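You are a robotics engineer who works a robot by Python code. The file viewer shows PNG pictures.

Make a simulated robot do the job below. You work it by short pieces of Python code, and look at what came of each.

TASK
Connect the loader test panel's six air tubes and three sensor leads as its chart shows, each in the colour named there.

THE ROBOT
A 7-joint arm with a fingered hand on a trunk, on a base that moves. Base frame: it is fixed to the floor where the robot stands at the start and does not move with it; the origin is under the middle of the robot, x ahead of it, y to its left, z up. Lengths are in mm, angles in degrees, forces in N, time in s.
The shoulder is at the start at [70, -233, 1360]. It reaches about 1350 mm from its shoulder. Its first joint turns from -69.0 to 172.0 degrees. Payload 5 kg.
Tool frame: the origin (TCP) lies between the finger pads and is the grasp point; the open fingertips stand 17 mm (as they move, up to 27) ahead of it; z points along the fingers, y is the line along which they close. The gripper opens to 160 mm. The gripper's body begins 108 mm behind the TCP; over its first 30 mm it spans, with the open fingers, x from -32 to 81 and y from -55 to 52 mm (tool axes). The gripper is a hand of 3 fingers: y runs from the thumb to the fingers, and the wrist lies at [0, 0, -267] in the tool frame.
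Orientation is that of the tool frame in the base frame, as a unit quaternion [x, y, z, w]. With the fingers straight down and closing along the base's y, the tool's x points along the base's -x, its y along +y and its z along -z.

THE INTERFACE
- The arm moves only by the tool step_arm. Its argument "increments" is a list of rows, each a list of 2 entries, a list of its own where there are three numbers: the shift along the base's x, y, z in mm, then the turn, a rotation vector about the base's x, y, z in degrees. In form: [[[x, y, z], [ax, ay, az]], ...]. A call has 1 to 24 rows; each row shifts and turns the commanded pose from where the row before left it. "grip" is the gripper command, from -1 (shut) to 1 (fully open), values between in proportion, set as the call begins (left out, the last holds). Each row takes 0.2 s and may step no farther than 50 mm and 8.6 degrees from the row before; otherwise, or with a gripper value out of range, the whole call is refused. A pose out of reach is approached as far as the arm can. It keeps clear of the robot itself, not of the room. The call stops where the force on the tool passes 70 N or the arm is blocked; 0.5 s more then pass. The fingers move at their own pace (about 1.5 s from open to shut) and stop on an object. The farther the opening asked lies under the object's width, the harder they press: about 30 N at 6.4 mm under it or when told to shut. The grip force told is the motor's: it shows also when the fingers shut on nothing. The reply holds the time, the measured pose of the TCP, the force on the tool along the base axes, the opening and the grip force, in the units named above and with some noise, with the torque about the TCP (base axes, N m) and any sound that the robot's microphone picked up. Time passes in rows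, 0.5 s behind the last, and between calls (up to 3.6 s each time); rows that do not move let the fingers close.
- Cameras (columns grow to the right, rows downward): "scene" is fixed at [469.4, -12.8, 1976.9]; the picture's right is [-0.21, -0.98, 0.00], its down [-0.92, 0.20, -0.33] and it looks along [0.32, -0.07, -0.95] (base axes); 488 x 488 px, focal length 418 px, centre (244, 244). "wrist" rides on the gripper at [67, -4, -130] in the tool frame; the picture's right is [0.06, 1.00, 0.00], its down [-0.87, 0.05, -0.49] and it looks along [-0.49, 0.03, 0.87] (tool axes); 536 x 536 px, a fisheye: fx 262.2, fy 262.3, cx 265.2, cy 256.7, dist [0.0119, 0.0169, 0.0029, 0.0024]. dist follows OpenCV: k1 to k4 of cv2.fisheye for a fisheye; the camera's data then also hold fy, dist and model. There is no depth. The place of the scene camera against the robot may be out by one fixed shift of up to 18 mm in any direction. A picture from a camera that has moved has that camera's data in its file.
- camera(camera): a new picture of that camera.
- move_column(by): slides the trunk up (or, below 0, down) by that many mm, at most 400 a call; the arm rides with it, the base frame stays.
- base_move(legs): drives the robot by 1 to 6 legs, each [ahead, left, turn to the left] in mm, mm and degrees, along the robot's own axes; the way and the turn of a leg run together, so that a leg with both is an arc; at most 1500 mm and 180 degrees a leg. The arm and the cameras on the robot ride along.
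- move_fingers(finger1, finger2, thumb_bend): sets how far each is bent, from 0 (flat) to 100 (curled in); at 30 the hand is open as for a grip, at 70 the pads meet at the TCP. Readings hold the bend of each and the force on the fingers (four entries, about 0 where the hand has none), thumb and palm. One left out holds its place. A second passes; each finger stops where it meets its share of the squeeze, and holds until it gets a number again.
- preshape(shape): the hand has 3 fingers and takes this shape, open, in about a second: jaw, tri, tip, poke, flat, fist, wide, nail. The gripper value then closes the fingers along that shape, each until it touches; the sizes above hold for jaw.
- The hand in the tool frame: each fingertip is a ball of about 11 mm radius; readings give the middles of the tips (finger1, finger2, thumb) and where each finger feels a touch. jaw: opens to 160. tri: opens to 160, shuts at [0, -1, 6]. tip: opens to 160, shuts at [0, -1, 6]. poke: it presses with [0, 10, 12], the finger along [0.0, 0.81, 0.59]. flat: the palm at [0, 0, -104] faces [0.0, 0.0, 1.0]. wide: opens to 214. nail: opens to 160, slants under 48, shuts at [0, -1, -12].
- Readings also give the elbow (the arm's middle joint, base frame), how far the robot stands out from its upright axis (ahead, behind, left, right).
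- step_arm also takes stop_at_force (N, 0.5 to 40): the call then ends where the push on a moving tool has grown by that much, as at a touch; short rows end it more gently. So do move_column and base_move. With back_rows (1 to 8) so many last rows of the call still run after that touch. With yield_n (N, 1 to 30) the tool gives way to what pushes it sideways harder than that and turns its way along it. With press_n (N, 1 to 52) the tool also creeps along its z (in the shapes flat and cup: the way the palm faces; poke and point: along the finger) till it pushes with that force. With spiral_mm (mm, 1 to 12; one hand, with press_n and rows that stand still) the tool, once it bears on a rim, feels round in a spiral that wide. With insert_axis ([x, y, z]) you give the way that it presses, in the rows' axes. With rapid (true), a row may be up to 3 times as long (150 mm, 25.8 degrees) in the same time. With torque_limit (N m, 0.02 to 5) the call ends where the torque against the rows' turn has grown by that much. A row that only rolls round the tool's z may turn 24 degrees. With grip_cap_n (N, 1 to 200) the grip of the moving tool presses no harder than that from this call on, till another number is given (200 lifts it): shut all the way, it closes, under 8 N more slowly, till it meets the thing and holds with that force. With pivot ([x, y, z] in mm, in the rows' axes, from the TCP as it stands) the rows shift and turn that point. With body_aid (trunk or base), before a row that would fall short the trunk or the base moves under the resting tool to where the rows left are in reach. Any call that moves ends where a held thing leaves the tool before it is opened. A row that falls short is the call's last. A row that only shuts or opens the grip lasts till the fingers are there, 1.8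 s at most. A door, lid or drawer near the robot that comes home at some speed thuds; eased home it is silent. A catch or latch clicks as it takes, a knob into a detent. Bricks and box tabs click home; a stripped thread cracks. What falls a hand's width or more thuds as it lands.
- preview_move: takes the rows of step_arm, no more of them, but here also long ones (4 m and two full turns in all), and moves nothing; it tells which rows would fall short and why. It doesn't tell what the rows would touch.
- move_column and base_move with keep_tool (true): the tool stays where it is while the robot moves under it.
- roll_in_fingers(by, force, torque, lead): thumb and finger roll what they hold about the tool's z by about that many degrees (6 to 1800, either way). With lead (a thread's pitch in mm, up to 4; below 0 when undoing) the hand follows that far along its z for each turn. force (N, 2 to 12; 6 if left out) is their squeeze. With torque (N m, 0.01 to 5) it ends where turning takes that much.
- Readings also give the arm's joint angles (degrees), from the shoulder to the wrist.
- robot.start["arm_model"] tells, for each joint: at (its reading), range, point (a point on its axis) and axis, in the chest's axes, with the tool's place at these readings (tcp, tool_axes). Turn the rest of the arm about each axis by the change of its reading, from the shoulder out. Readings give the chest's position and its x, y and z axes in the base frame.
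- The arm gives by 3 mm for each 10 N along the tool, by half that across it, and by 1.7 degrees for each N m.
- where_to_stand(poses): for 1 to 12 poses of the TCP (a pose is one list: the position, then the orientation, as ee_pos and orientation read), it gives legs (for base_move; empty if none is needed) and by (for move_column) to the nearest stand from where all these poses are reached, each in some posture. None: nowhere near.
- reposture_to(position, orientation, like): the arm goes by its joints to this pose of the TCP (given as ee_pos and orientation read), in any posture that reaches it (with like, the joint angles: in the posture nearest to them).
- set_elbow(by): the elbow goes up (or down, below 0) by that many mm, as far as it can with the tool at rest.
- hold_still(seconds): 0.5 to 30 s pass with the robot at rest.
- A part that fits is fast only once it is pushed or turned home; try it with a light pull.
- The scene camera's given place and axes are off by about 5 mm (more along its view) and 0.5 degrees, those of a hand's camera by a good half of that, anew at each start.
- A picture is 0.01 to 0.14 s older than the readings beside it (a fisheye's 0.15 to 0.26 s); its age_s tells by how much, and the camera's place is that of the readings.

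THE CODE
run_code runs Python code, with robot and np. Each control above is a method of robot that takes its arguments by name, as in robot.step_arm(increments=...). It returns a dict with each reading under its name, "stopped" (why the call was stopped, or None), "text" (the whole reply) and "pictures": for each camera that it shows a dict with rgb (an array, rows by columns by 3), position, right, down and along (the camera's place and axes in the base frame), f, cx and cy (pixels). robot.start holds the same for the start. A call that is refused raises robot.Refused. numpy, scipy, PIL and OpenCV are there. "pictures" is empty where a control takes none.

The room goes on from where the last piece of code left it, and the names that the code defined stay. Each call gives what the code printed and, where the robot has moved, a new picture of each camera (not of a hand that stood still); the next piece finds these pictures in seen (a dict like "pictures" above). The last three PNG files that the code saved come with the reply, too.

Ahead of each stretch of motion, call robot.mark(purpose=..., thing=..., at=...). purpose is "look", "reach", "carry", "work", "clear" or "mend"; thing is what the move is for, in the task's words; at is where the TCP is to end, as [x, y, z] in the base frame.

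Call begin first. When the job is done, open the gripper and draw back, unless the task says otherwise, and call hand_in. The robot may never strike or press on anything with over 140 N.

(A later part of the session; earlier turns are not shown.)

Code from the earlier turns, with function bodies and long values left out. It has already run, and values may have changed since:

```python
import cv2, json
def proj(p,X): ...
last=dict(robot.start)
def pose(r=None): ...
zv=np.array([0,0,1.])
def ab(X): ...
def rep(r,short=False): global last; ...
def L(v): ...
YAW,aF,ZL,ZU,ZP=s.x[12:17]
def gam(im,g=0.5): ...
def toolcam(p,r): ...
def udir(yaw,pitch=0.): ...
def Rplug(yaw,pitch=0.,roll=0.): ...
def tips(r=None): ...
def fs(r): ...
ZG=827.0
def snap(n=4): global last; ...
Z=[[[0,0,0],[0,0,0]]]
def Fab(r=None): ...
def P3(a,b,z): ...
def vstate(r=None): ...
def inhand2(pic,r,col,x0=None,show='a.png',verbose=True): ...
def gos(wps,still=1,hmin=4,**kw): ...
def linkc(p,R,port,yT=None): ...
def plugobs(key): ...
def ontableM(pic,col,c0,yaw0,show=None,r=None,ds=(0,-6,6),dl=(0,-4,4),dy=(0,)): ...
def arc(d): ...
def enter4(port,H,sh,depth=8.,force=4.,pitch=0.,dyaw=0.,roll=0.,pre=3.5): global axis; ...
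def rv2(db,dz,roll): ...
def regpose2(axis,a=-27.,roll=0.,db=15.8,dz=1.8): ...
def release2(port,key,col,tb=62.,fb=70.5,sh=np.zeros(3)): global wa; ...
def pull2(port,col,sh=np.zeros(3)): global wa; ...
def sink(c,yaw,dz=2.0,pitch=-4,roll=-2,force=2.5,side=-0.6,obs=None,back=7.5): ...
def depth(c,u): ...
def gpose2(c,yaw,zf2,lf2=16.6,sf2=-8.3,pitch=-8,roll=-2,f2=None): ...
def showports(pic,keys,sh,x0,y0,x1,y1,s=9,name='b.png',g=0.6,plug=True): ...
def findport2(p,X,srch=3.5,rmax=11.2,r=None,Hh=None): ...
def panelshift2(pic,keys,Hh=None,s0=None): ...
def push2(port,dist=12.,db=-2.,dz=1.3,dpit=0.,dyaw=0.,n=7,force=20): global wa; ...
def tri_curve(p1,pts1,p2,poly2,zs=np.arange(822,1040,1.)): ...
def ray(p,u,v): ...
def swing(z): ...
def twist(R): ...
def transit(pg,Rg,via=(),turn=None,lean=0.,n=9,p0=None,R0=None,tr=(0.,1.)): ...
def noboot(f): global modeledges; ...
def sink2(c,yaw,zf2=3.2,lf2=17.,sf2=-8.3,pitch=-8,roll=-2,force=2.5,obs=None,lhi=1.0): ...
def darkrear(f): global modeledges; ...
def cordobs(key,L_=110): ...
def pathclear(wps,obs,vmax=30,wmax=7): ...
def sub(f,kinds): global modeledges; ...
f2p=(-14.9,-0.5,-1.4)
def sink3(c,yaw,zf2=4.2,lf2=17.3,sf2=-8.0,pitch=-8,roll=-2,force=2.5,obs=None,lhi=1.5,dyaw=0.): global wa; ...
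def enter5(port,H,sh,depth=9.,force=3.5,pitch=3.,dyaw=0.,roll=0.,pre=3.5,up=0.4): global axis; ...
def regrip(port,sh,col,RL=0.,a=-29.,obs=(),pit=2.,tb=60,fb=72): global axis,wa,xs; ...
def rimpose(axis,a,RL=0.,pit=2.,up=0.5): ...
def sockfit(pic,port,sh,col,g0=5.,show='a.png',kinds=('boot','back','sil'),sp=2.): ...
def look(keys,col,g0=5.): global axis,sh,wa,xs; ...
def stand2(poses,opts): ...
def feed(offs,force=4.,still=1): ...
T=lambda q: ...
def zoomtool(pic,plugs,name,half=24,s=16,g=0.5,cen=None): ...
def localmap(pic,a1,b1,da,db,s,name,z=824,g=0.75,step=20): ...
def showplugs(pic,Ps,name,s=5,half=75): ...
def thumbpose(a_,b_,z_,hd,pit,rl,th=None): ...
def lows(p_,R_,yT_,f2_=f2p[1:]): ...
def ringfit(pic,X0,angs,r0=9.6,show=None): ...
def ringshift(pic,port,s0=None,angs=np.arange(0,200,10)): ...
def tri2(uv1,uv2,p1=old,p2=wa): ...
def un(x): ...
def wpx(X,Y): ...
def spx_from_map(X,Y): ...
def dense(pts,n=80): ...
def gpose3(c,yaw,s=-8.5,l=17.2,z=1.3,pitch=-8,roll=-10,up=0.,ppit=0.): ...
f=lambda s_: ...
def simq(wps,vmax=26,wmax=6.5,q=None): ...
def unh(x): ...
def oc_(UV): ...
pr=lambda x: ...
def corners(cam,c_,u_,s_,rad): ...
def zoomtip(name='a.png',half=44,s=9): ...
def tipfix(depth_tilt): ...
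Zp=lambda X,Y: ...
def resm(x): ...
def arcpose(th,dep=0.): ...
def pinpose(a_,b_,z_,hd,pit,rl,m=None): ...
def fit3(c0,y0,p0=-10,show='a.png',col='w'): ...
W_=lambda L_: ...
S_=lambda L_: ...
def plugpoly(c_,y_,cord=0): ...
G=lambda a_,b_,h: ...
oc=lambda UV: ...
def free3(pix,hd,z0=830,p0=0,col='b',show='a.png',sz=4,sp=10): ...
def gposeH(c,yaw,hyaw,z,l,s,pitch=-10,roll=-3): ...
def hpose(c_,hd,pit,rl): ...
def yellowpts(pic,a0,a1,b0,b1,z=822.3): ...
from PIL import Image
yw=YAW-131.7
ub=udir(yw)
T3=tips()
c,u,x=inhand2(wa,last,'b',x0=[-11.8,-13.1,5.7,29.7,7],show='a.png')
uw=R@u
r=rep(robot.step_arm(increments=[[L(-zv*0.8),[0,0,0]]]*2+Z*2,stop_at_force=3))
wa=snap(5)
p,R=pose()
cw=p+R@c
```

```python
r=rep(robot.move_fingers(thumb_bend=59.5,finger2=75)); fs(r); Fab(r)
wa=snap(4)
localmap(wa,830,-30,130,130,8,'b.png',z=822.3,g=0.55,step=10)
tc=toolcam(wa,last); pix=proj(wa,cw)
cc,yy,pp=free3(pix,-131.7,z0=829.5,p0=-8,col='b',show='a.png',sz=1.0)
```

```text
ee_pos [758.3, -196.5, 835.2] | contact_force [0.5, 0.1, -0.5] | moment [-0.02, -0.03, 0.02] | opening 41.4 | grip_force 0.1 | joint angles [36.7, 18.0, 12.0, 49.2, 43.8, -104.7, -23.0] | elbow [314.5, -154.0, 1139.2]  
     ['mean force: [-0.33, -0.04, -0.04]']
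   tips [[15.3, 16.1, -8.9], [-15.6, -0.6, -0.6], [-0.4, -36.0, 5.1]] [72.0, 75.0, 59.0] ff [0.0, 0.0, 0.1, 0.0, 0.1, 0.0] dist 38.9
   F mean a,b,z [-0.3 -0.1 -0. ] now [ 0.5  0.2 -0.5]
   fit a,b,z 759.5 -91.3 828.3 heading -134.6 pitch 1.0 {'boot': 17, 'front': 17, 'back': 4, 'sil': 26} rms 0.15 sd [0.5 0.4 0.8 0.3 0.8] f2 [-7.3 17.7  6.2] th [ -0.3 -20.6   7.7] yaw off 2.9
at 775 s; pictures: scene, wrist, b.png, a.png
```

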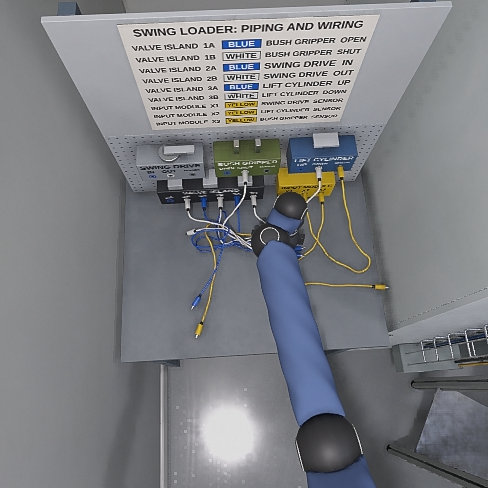

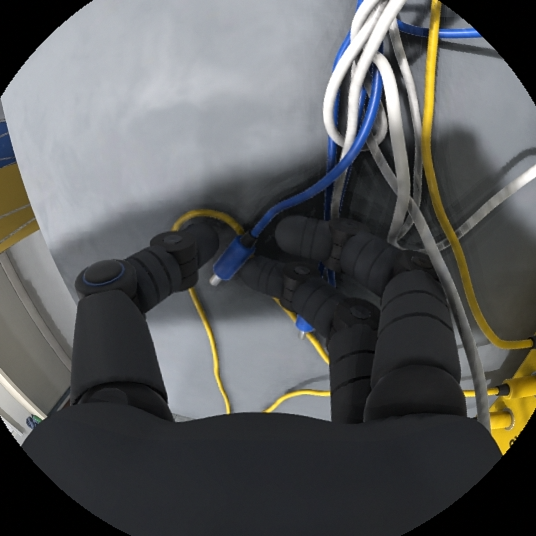

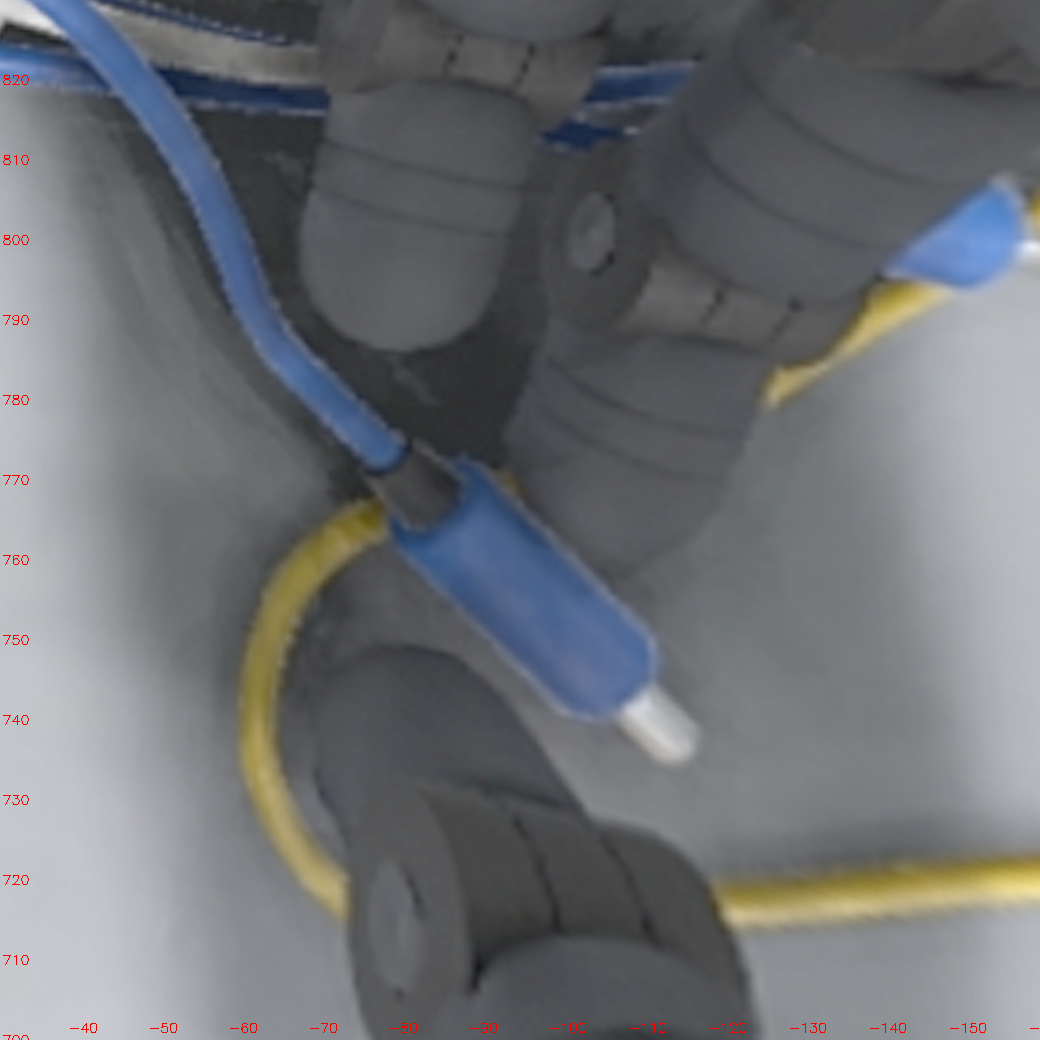

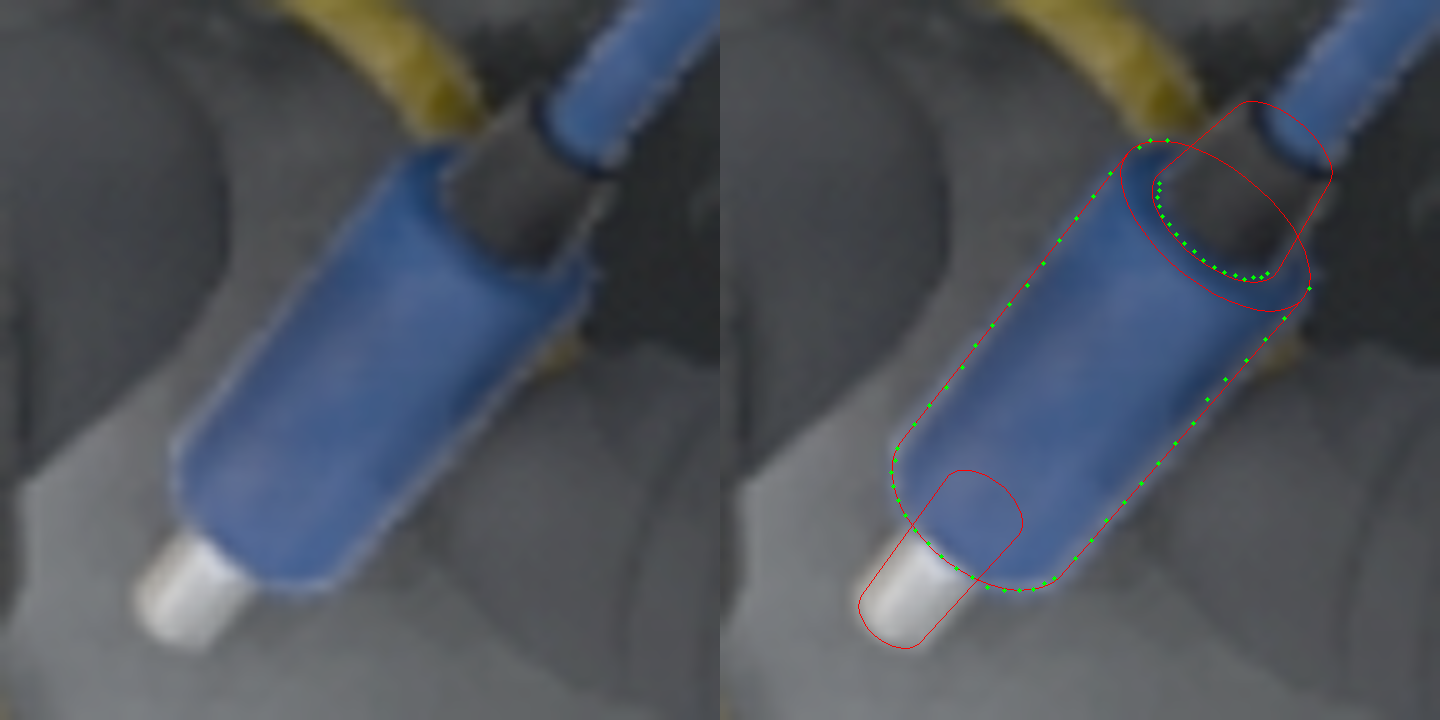

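```python
p,R=pose(); held=p+R@np.array([-12.2,-13.15,6.3]); Fh=Rplug(YAW-131.8)
print('held',np.round(ab(held),1),held[2].round(1))
for z0 in (826.8,829,831.2):
    cc,yy,pp=free3(proj(wa,cc),-134.6,z0=z0,p0=0,col='b',show=None,sz=0.1)
    print('   shift in plug frame',(Fh.T@(cc-held)).round(1))
cc,yy,pp=free3(proj(wa,cc),-134.6,z0=828,p0=0,col='b',show=None,sz=20)
im=gam(wa['rgb'],0.5)[215:305,190:280]; Image.fromarray(cv2.resize(im,None,fx=12,fy=12,interpolation=cv2.INTER_CUBIC)).save('a.png')
```

```text
held [764.5 -92.5] 830.2
   fit a,b,z 758.8 -92.2 826.8 heading -134.6 pitch 2.1 {'boot': 17, 'front': 17, 'back': 4, 'sil': 26} rms 0.15 sd [0.1 0.1 0.1 0.3 0.5] f2 [-8.3 17.6  7.9] th [ -1.3 -20.7   9.3] yaw off 2.9
   shift in plug frame [ 3.6 -4.5 -3.4]
   fit a,b,z 759.8 -90.9 829.0 heading -134.6 pitch 0.5 {'boot': 17, 'front': 17, 'back': 4, 'sil': 26} rms 0.16 sd [0.1 0.1 0.1 0.3 0.5] f2 [-6.9 17.7  5.5] th [  0.1 -20.6   7.1] yaw off 2.8
   shift in plug frame [ 1.9 -4.5 -1.3]
   fit a,b,z 760.9 -89.6 831.2 heading -134.5 pitch -1.1 {'boot': 17, 'front': 17, 'back': 4, 'sil': 26} rms 0.25 sd [0.1 0.1 0.1 0.3 0.5] f2 [-5.3 17.9  3.1] th [  1.6 -20.4   4.9] yaw off 2.8
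   shift in plug frame [ 0.2 -4.6  0.9]
   fit a,b,z 759.2 -91.7 827.7 heading -134.7 pitch 1.4 {'boot': 17, 'front': 17, 'back': 4, 'sil': 26} rms 0.15 sd [0.5 0.5 0.9 0.3 0.9] f2 [-7.8 17.6  6.9] th [ -0.7 -20.6   8.3] yaw off 2.9
at 775 s; pictures: a.png
```

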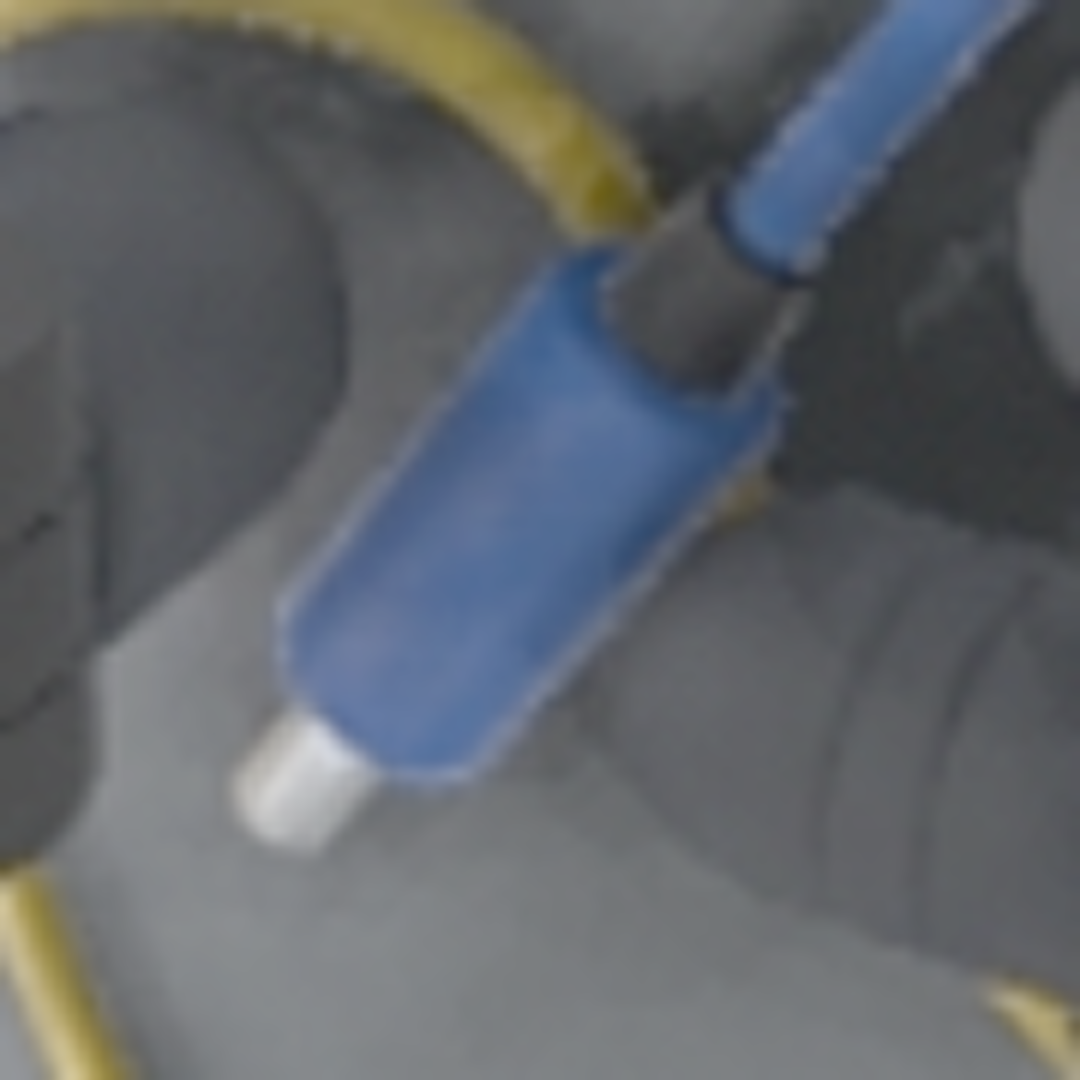

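```python
wa0=wa
cg=P3(760.6,-89.9,830.6); ywg=YAW-134.5
for pit,rl in ((-4,-2),(-5,-2),(-5,-3),(-6,-3)):
    pg,Rg=gpose2(cg,ywg,831.5-ZG,17.4,-7.8,pit,rl,f2=(-15.6,-0.6,-0.6))
    print(pit,rl,lows(pg,Rg,-36.,(-0.6,-0.6)),lows(pg,Rg,-25.,(-0.6,-1.4)), 'th z',(pg+Rg@np.array([0.4,-24.8,5.5]))[2].round(1), 'f1',np.round(ab(pg+Rg@np.array([15.3,16.1,-8.9])),0))
```

```text
-4 -2 {'f1': 0.2, 'f2': 1.4, 'th': 5.6} {'f1': 0.2, 'f2': 2.2, 'th': 1.9} th z 832.4 f1 [803. -71.]
-5 -2 {'f1': 1.1, 'f2': 1.5, 'th': 5.5} {'f1': 1.1, 'f2': 2.2, 'th': 2.0} th z 832.4 f1 [803. -71.]
-5 -3 {'f1': 0.7, 'f2': 1.5, 'th': 6.2} {'f1': 0.7, 'f2': 2.2, 'th': 2.5} th z 832.9 f1 [803. -70.]
-6 -3 {'f1': 1.5, 'f2': 1.5, 'th': 6.1} {'f1': 1.5, 'f2': 2.2, 'th': 2.5} th z 832.9 f1 [803. -70.]
at 775 s; pictures: none, as the robot has not moved
```

```python
pg,Rg=gposeH(cg,ywg,YAW-133,831.6-ZG,17.6,-7.8,-6,-2)
pg=pg+Rg@(np.array(f2p)-np.array([-15.6,-0.6,-0.6]))
print(lows(pg,Rg,-36.,(-0.6,-0.6)),lows(pg,Rg,-25.,(-0.6,-1.4)), (pg-pose()[0]).round(1))
robot.mark(purpose='mend',thing='blue tube for LIFT CYLINDER UP: firmer grip',at=L(pg))
r=gos([(pg,Rg)],still=2,vmax=3,wmax=2.5,stop_at_force=4); fs(r); Fab(r)
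wa=snap(4); p,R=pose(); print(lows(p,R,-36.,(-0.6,-0.6)),lows(p,R,-25.,(-0.6,-1.4)))
for z0 in (826.8,830.8):
    cc,yy,pp=free3(proj(wa,cg),-134.6,z0=z0,p0=0,col='b',show='a.png',sz=0.1)
cc,yy,pp=free3(proj(wa,cg),-134.6,z0=829,p0=0,col='b',show='a.png',sz=20)
localmap(wa,830,-30,130,130,8,'b.png',z=822.3,g=0.55,step=10)
```

```text
{'f1': 2.1, 'f2': 1.6, 'th': 5.6} {'f1': 2.1, 'f2': 2.3, 'th': 2.1} [ 1.5  1.5 -3.5]
sim end q [  43.   19.   11.   35.   40. -104.  -20.] min margin 11 min clear 46 rows 5
   hand clear start 82 min 51 end 51
ee_pos [761.0, -196.7, 832.5] | contact_force [0.7, -0.9, 3.5] | moment [0.05, -0.13, 0.03] | opening 39.2 | grip_force 0.0 | joint angles [41.0, 19.1, 10.6, 40.7, 41.6, -105.7, -21.0] | elbow [342.0, -152.6, 1168.1] | STOP stopped in row 5: the force on the tool changed by as much as was asked; the commanded pose now lies on the row's line, as far along as the tool got
     ["joints allow a turn about the tool's z of: [220.0, -250.0]", "stopped in row 5: the force on the tool changed by as much as was asked; the commanded pose now lies on the row's line, as far along as the tool got"]
   tips [[15.1, 14.9, -10.2], [-15.1, -0.3, -0.3], [0.0, -34.9, 4.5]] [72.0, 75.0, 59.0] ff [0.0, 0.0, 0.0, 0.0, 0.0, 0.0] dist 38.1
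   F mean a,b,z [ 0.8 -0.8  3.5] now [ 0.8 -0.8  3.5]
{'f1': 6.1, 'f2': 4.3, 'th': 7.8} {'f1': 6.1, 'f2': 5.1, 'th': 4.6}
   fit a,b,z 758.7 -93.9 826.8 heading -134.2 pitch 4.6 {'boot': 16, 'front': 17, 'back': 4, 'sil': 25} rms 0.17 sd [0.1 0.1 0.1 0.3 0.5] f2 [-10.2  17.5   8. ] th [ -4.2 -19.8  12.6] yaw off 1.3
   fit a,b,z 761.1 -91.4 830.8 heading -134.4 pitch 1.8 {'boot': 17, 'front': 17, 'back': 4, 'sil': 24} rms 0.23 sd [0.1 0.1 0.1 0.3 0.5] f2 [-7.3 17.5  3.4] th [ -1.4 -19.8   8.3] yaw off 1.5
   fit a,b,z 759.5 -93.0 828.2 heading -134.3 pitch 3.6 {'boot': 16, 'front': 17, 'back': 4, 'sil': 25} rms 0.16 sd [0.7 0.5 0.9 0.3 0.8] f2 [-9.3 17.5  6.4] th [ -3.3 -19.8  11. ] yaw off 1.4
at 776 s; pictures: scene, wrist, a.png, b.png
```

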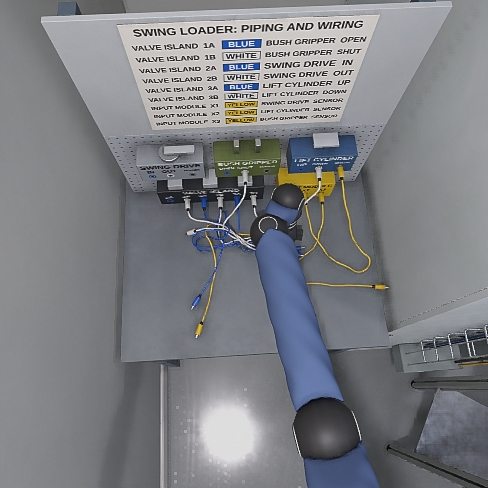

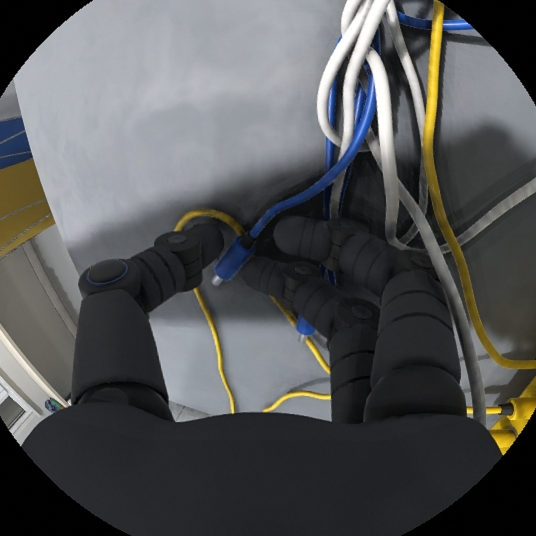

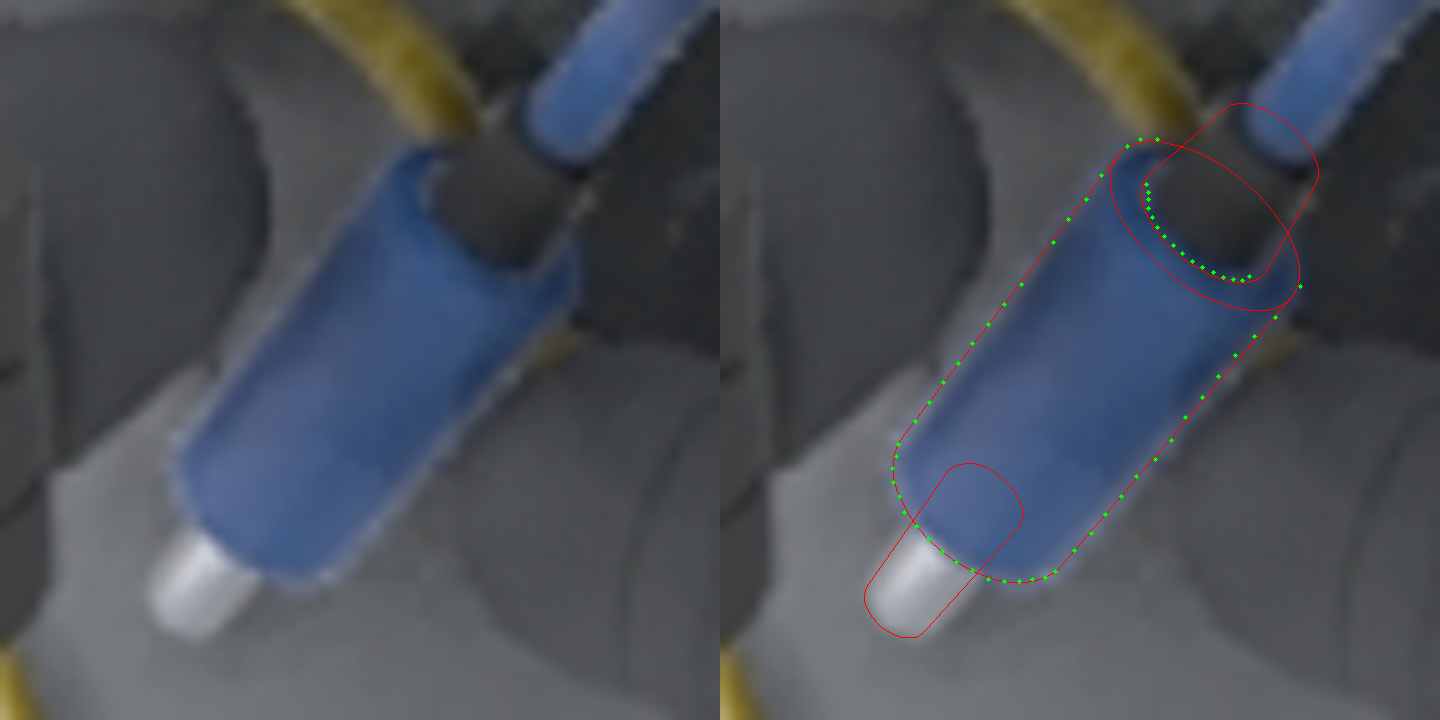

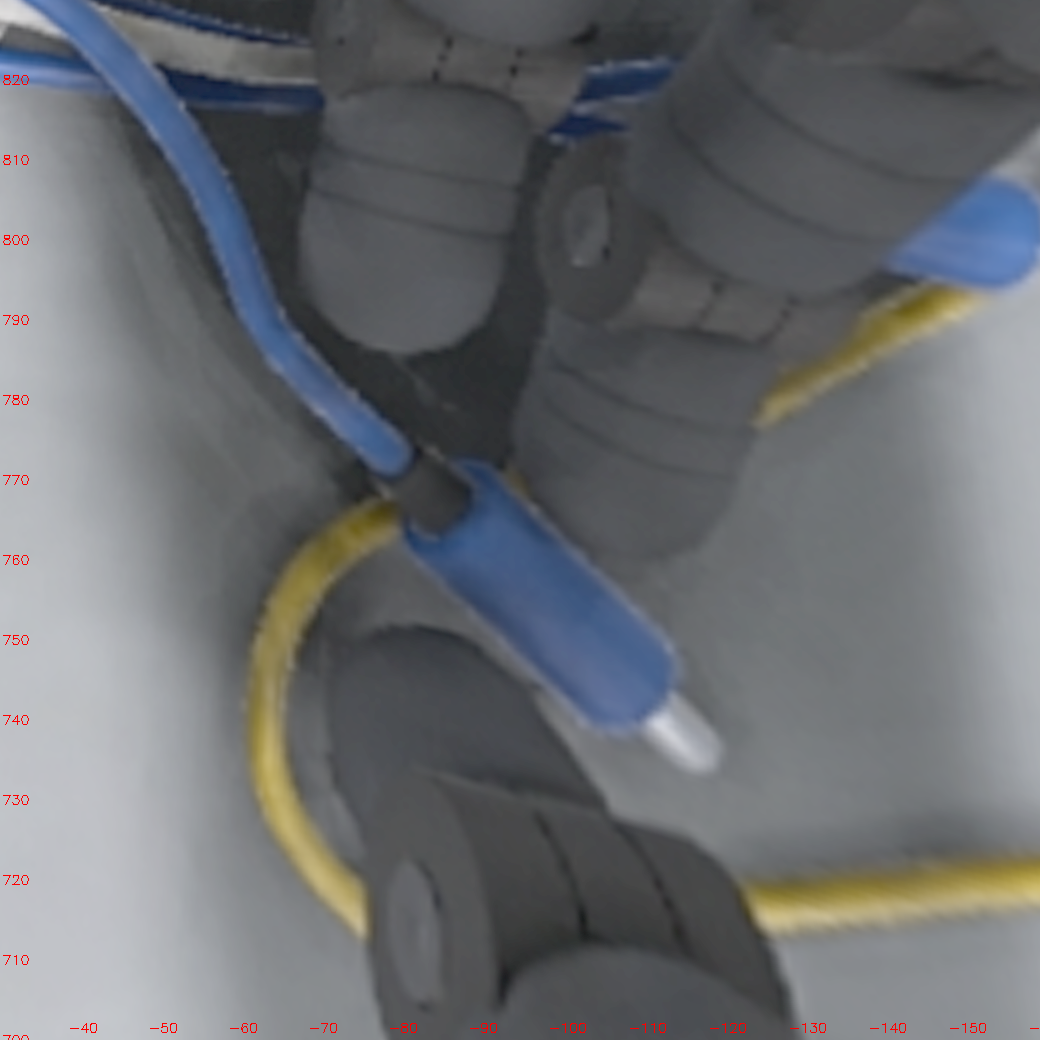

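```python
r=robot.hold_still(seconds=0.5); rep(r); fs(r); Fab(r)
wa=snap(5); p,R=pose()
kn=np.array([15,42,-20.]); print('knuckle',np.round(ab(p+R@kn),1),(p+R@kn)[2].round(1), 'tips',[t[2].round(1) for t in tips()])
cc,yy,pp=free3(proj(wa,cg),-134.6,z0=830.8,p0=0,col='b',show='a.png',sz=0.1)
for pit,rl in ((-6,-2),(-8,0),(-9,0),(-9,2),(-7,2),(-7,4),(-11,2)):
    pg,Rg=gposeH(cc,yy,YAW-133,831.6-ZG,17.6,-7.8,pit,rl); pg=pg+Rg@(np.array(f2p)-np.array([-15.6,-0.6,-0.6]))
    print(pit,rl,lows(pg,Rg,-36.,(-0.6,-0.6)),lows(pg,Rg,-25.,(-0.6,-1.4)), 'th z',(pg+Rg@np.array([0.4,-24.8,5.5]))[2].round(1),'knuckle z',(pg+Rg@kn)[2].round(1))
```

```text
ee_pos [759.7, -195.8, 833.3] | contact_force [1.0, 0.6, 2.9] | moment [0.03, -0.17, 0.04] | opening 39.2 | grip_force 0.1 | joint angles [41.2, 19.2, 10.2, 40.3, 41.5, -105.9, -20.8] | elbow [344.4, -151.7, 1171.2]  
     ['mean force: [0.65, 0.52, 3.4]']
   tips [[15.1, 14.9, -10.2], [-15.1, -0.3, -0.3], [0.0, -34.9, 4.5]] [72.0, 75.0, 59.0] ff [0.0, 0.0, 0.0, 0.1, 0.0, 0.1] dist 38.1
   F mean a,b,z [0.6 0.6 3.4] now [0.9 0.7 2.9]
knuckle [829.9 -78.4] 838.2 tips [np.float64(837.1), np.float64(834.0), np.float64(839.1)]
   fit a,b,z 761.2 -91.9 830.8 heading -134.1 pitch 1.0 {'boot': 17, 'front': 17, 'back': 3, 'sil': 23} rms 0.23 sd [0.1 0.1 0.1 0.3 0.4] f2 [-7.  17.3  3.3] th [ -1.4 -20.    8.3] yaw off 1.3
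-6 -2 {'f1': 2.1, 'f2': 1.6, 'th': 5.6} {'f1': 2.1, 'f2': 2.3, 'th': 2.1} th z 832.5 knuckle z 834.6
-8 0 {'f1': 4.7, 'f2': 1.4, 'th': 4.1} {'f1': 4.7, 'f2': 2.2, 'th': 1.1} th z 831.5 knuckle z 837.2
-9 0 {'f1': 5.4, 'f2': 1.4, 'th': 4.0} {'f1': 5.4, 'f2': 2.2, 'th': 1.1} th z 831.6 knuckle z 838.0
-9 2 {'f1': 5.4, 'f2': 1.1, 'th': 2.3} {'f1': 5.4, 'f2': 1.8, 'th': -0.2} th z 830.5 knuckle z 838.9
-7 2 {'f1': 4.1, 'f2': 1.0, 'th': 2.4} {'f1': 4.1, 'f2': 1.8, 'th': -0.3} th z 830.5 knuckle z 837.1
-7 4 {'f1': 4.2, 'f2': 0.7, 'th': 0.7} {'f1': 4.2, 'f2': 1.5, 'th': -1.7} th z 829.5 knuckle z 838.0
-11 2 {'f1': 6.6, 'f2': 1.1, 'th': 2.3} {'f1': 6.6, 'f2': 1.9, 'th': -0.1} th z 830.6 knuckle z 840.6
at 777 s; pictures: scene, wrist, a.png
```

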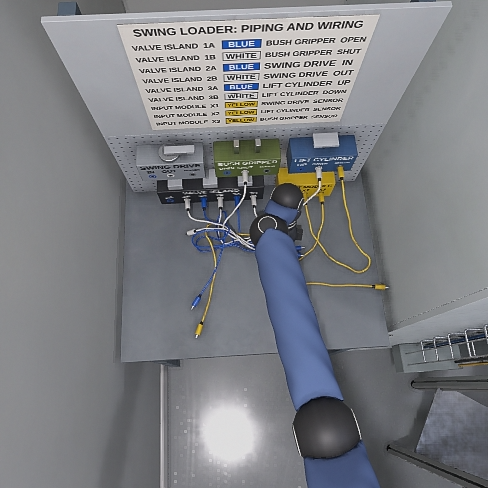

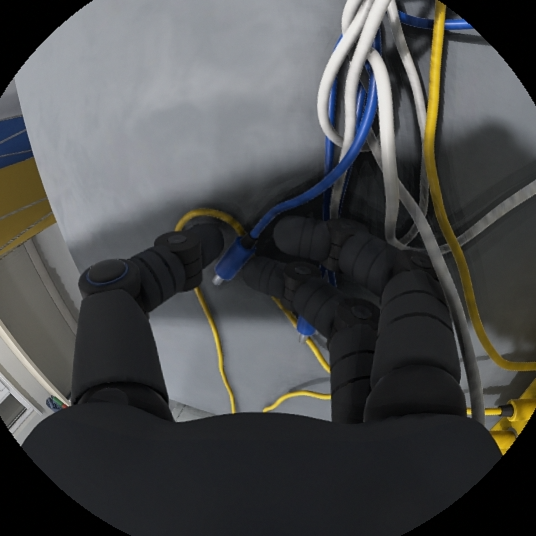

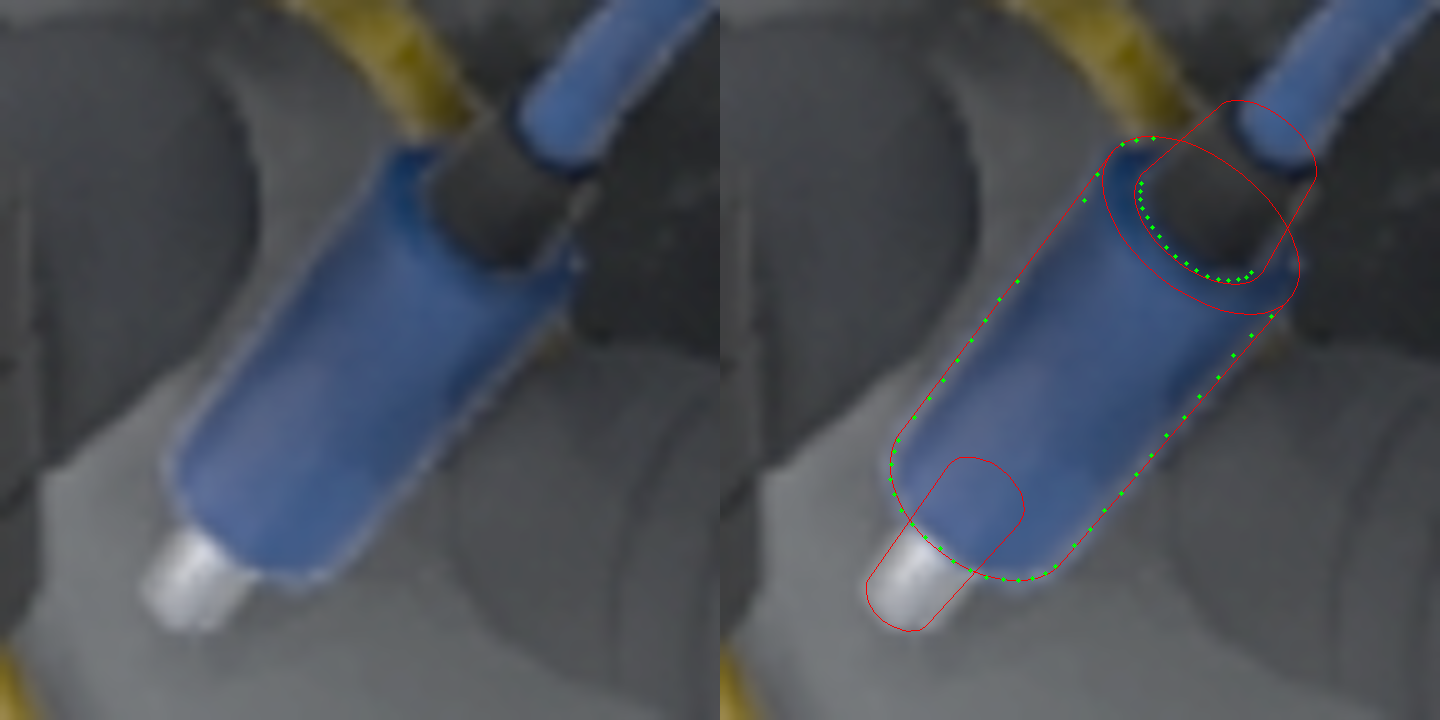

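```python
pg,Rg=gposeH(cc,yy,YAW-133,831.9-ZG,17.4,-7.6,-9.8,0.); pg=pg+Rg@(np.array(f2p)-np.array([-15.6,-0.6,-0.6]))
print((pg-pose()[0]).round(1))
r=gos([(pg,Rg)],still=2,vmax=3,wmax=2.5,stop_at_force=4); fs(r); Fab(r)
wa=snap(4); p,R=pose(); print(lows(p,R,-36.,(-0.6,-0.6)),lows(p,R,-25.,(-0.6,-1.4)),'tips',[t[2].round(1) for t in tips()])
for z0 in (826.8,830.8):
    cc2,yy2,pp2=free3(proj(wa,cc),-134.6,z0=z0,p0=0,col='b',show='a.png',sz=0.1)
localmap(wa,830,-30,130,130,8,'b.png',z=822.3,g=0.55,step=10)
```

```text
[ 1.   0.6 -1.9]
sim end q [  40.   18.   13.   43.   42. -103.  -22.] min margin 11 min clear 50 rows 4
   hand clear start 55 min 58 end 68
ee_pos [761.6, -197.3, 830.1] | contact_force [0.0, -1.4, 2.6] | moment [-0.02, -0.1, -0.02] | opening 38.7 | grip_force 0.0 | joint angles [39.2, 18.4, 12.5, 44.1, 42.5, -104.7, -22.0] | elbow [328.7, -149.6, 1160.7]  
     ['mean force: [-1.05, -0.28, 2.91]', "joints allow a turn about the tool's z of: [230.0, -250.0]"]
   tips [[15.1, 14.2, -9.8], [-15.1, -2.2, -1.2], [1.0, -34.0, 5.1]] [72.0, 75.0, 59.0] ff [0.1, 0.0, 0.0, 0.0, 0.0, 0.0] dist 36.2
   F mean a,b,z [-1.  -0.4  2.9] now [ 0.2 -1.4  2.6]
{'f1': 5.4, 'f2': 1.1, 'th': 3.8} {'f1': 5.4, 'f2': 1.9, 'th': 0.9} tips [np.float64(835.6), np.float64(832.2), np.float64(834.1)]
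   fit a,b,z 758.9 -93.9 826.8 heading -133.7 pitch 5.6 {'boot': 16, 'front': 17, 'back': 3, 'sil': 26} rms 0.20 sd [0.1 0.1 0.1 0.3 0.5] f2 [-9.6 16.3  6.4] th [ -6.2 -19.7   8. ] yaw off 0.7
   fit a,b,z 761.2 -91.4 830.8 heading -133.9 pitch 2.3 {'boot': 16, 'front': 17, 'back': 3, 'sil': 24} rms 0.26 sd [0.1 0.1 0.1 0.3 0.5] f2 [-6.8 16.3  1.7] th [ -3.3 -19.7   3.5] yaw off 0.9
at 778 s; pictures: scene, wrist, a.png, b.png
```

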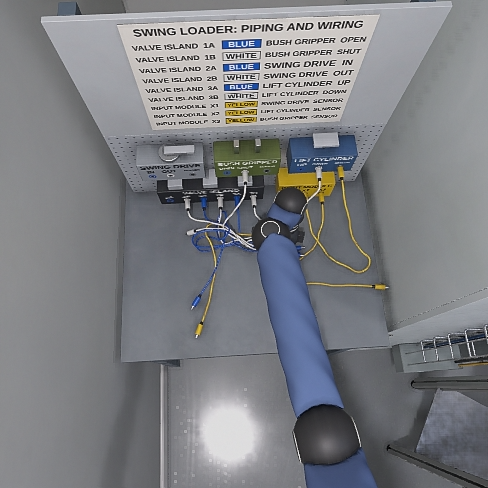

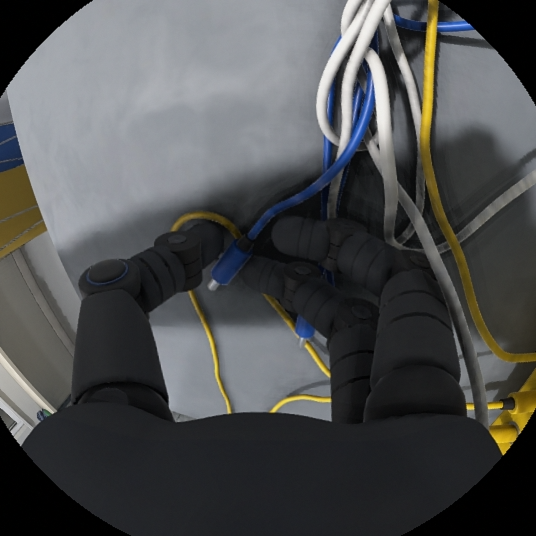

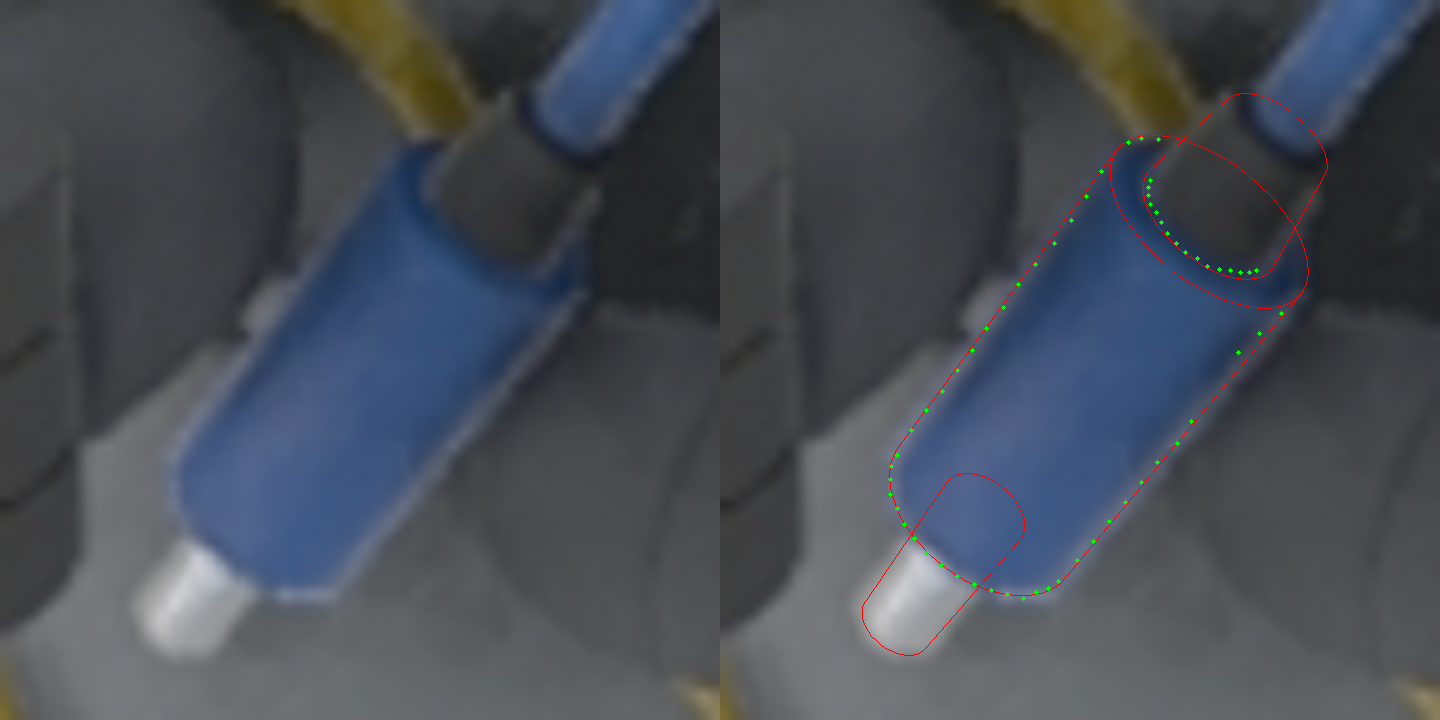

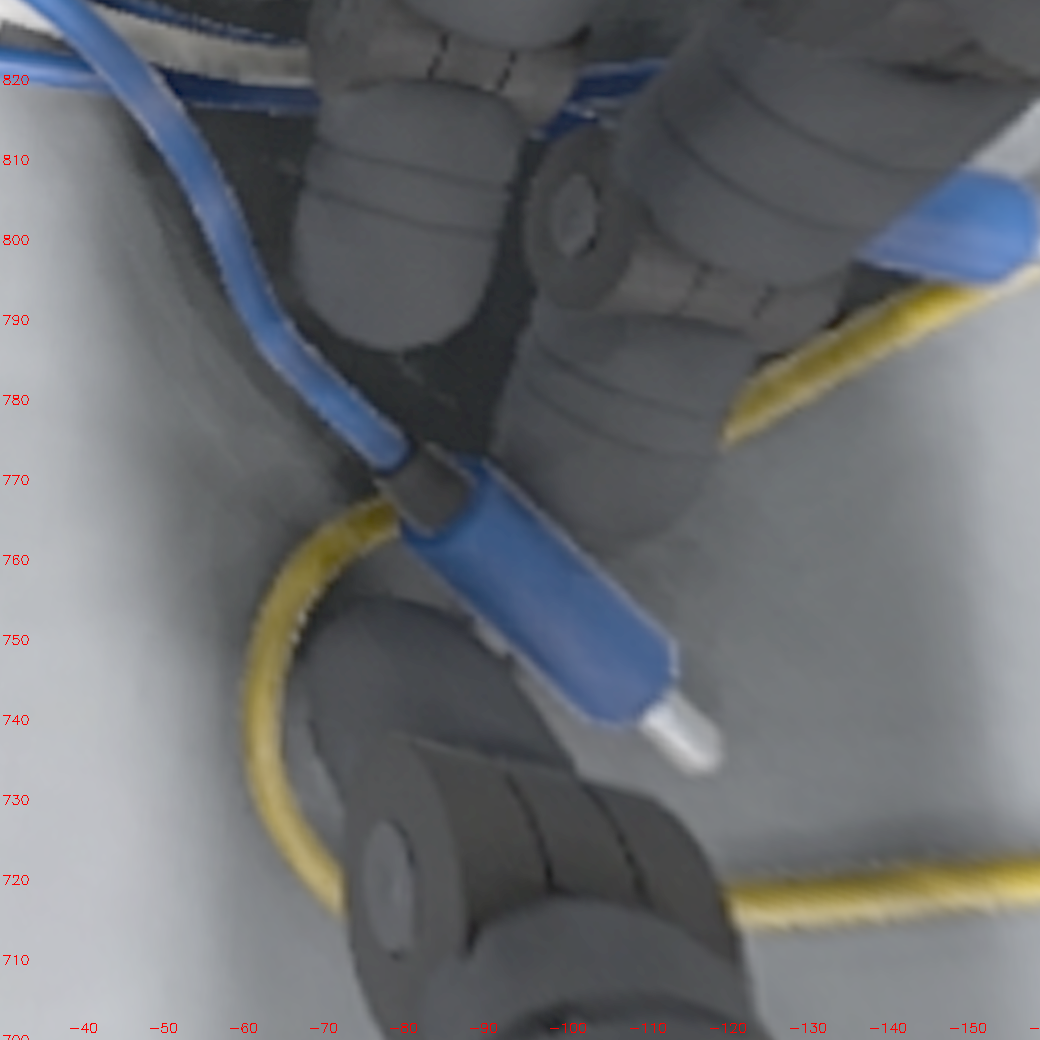

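```python
r=rep(robot.move_fingers(thumb_bend=63,finger2=76)); fs(r); Fab(r); vstate()
r=rep(robot.move_fingers(thumb_bend=65.5,finger2=80)); fs(r); Fab(r); vstate()
wa=snap(4)
c,u,x=inhand2(wa,last,'b',show='a.png')
p,R=pose(); cw=p+R@c; uw=R@u
print('plug',np.round(ab(cw),1),cw[2].round(1),'heading',np.degrees(np.arctan2(uw[1],uw[0]))-YAW,'pitch',np.degrees(np.arcsin(uw[2])))
```

```text
ee_pos [761.6, -197.3, 830.1] | contact_force [-1.3, -1.0, 3.4] | moment [0.01, -0.13, -0.02] | opening 30.1 | grip_force 8.3 | joint angles [39.3, 18.4, 12.5, 44.0, 42.4, -104.7, -22.0] | elbow [331.0, -149.0, 1158.0]  
     ['mean force: [-0.99, -0.39, 3.07]', 'touch: [-, [-11.2, -6.4, -0.1], [-5.1, -17.7, 3.9]]']
   tips [[15.1, 14.2, -9.8], [-15.1, -0.2, -2.7], [-0.5, -24.5, 4.0]] [72.0, 76.0, 63.0] ff [0.0, 8.7, 0.0, 0.1, 8.8, 0.0] dist 29.1
   F mean a,b,z [-0.9 -0.5  3.1] now [-1.1 -1.2  3.4]
   dist 29.1  f2 touch offset [ 3.9 -6.2  2.6] 7.8  thumb offset [-4.6  6.8 -0.1]
ee_pos [761.3, -197.4, 831.9] | contact_force [-0.5, -0.2, 5.5] | moment [0.04, -0.02, 0.01] | opening 28.7 | grip_force 15.1 | joint angles [39.4, 18.4, 12.4, 43.8, 42.3, -104.9, -22.0] | elbow [330.2, -151.4, 1158.6]  
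     ['mean force: [-1.53, -0.48, 6.39]', 'touch: [-, [-10.1, -8.1, -3.3], [-2.2, -19.4, 3.6]]']
   tips [[14.2, 16.2, -10.2], [-15.0, -2.1, -6.7], [0.3, -22.5, 5.0]] [72.0, 77.0, 65.0] ff [0.1, 14.9, 0.0, 0.1, 15.8, 0.0] dist 28.1
   F mean a,b,z [-1.4 -0.7  6.4] now [-0.5 -0.3  5.5]
   dist 28.1  f2 touch offset [ 4.9 -6.   3.4] 8.5  thumb offset [-2.5  3.1 -1.4]
inhand c [-12.87 -17.1    1.1 ] phi,tilt [36.25  6.4 ] sd [2.34 0.39 3.43 0.76 2.3 ] dT 13.0 d2 15.1 dM 1.3 s_T -20.7 s_2 -21.8 tip [-35.15 -33.43   4.2 ] {'boot': 11, 'front': 7, 'back': 0, 'sil': 6} rms 0.14
plug [763.  -92.1] 834.4 heading -138.63947493020902 pitch 3.780247498091688
at 781 s; pictures: scene, wrist, a.png
```

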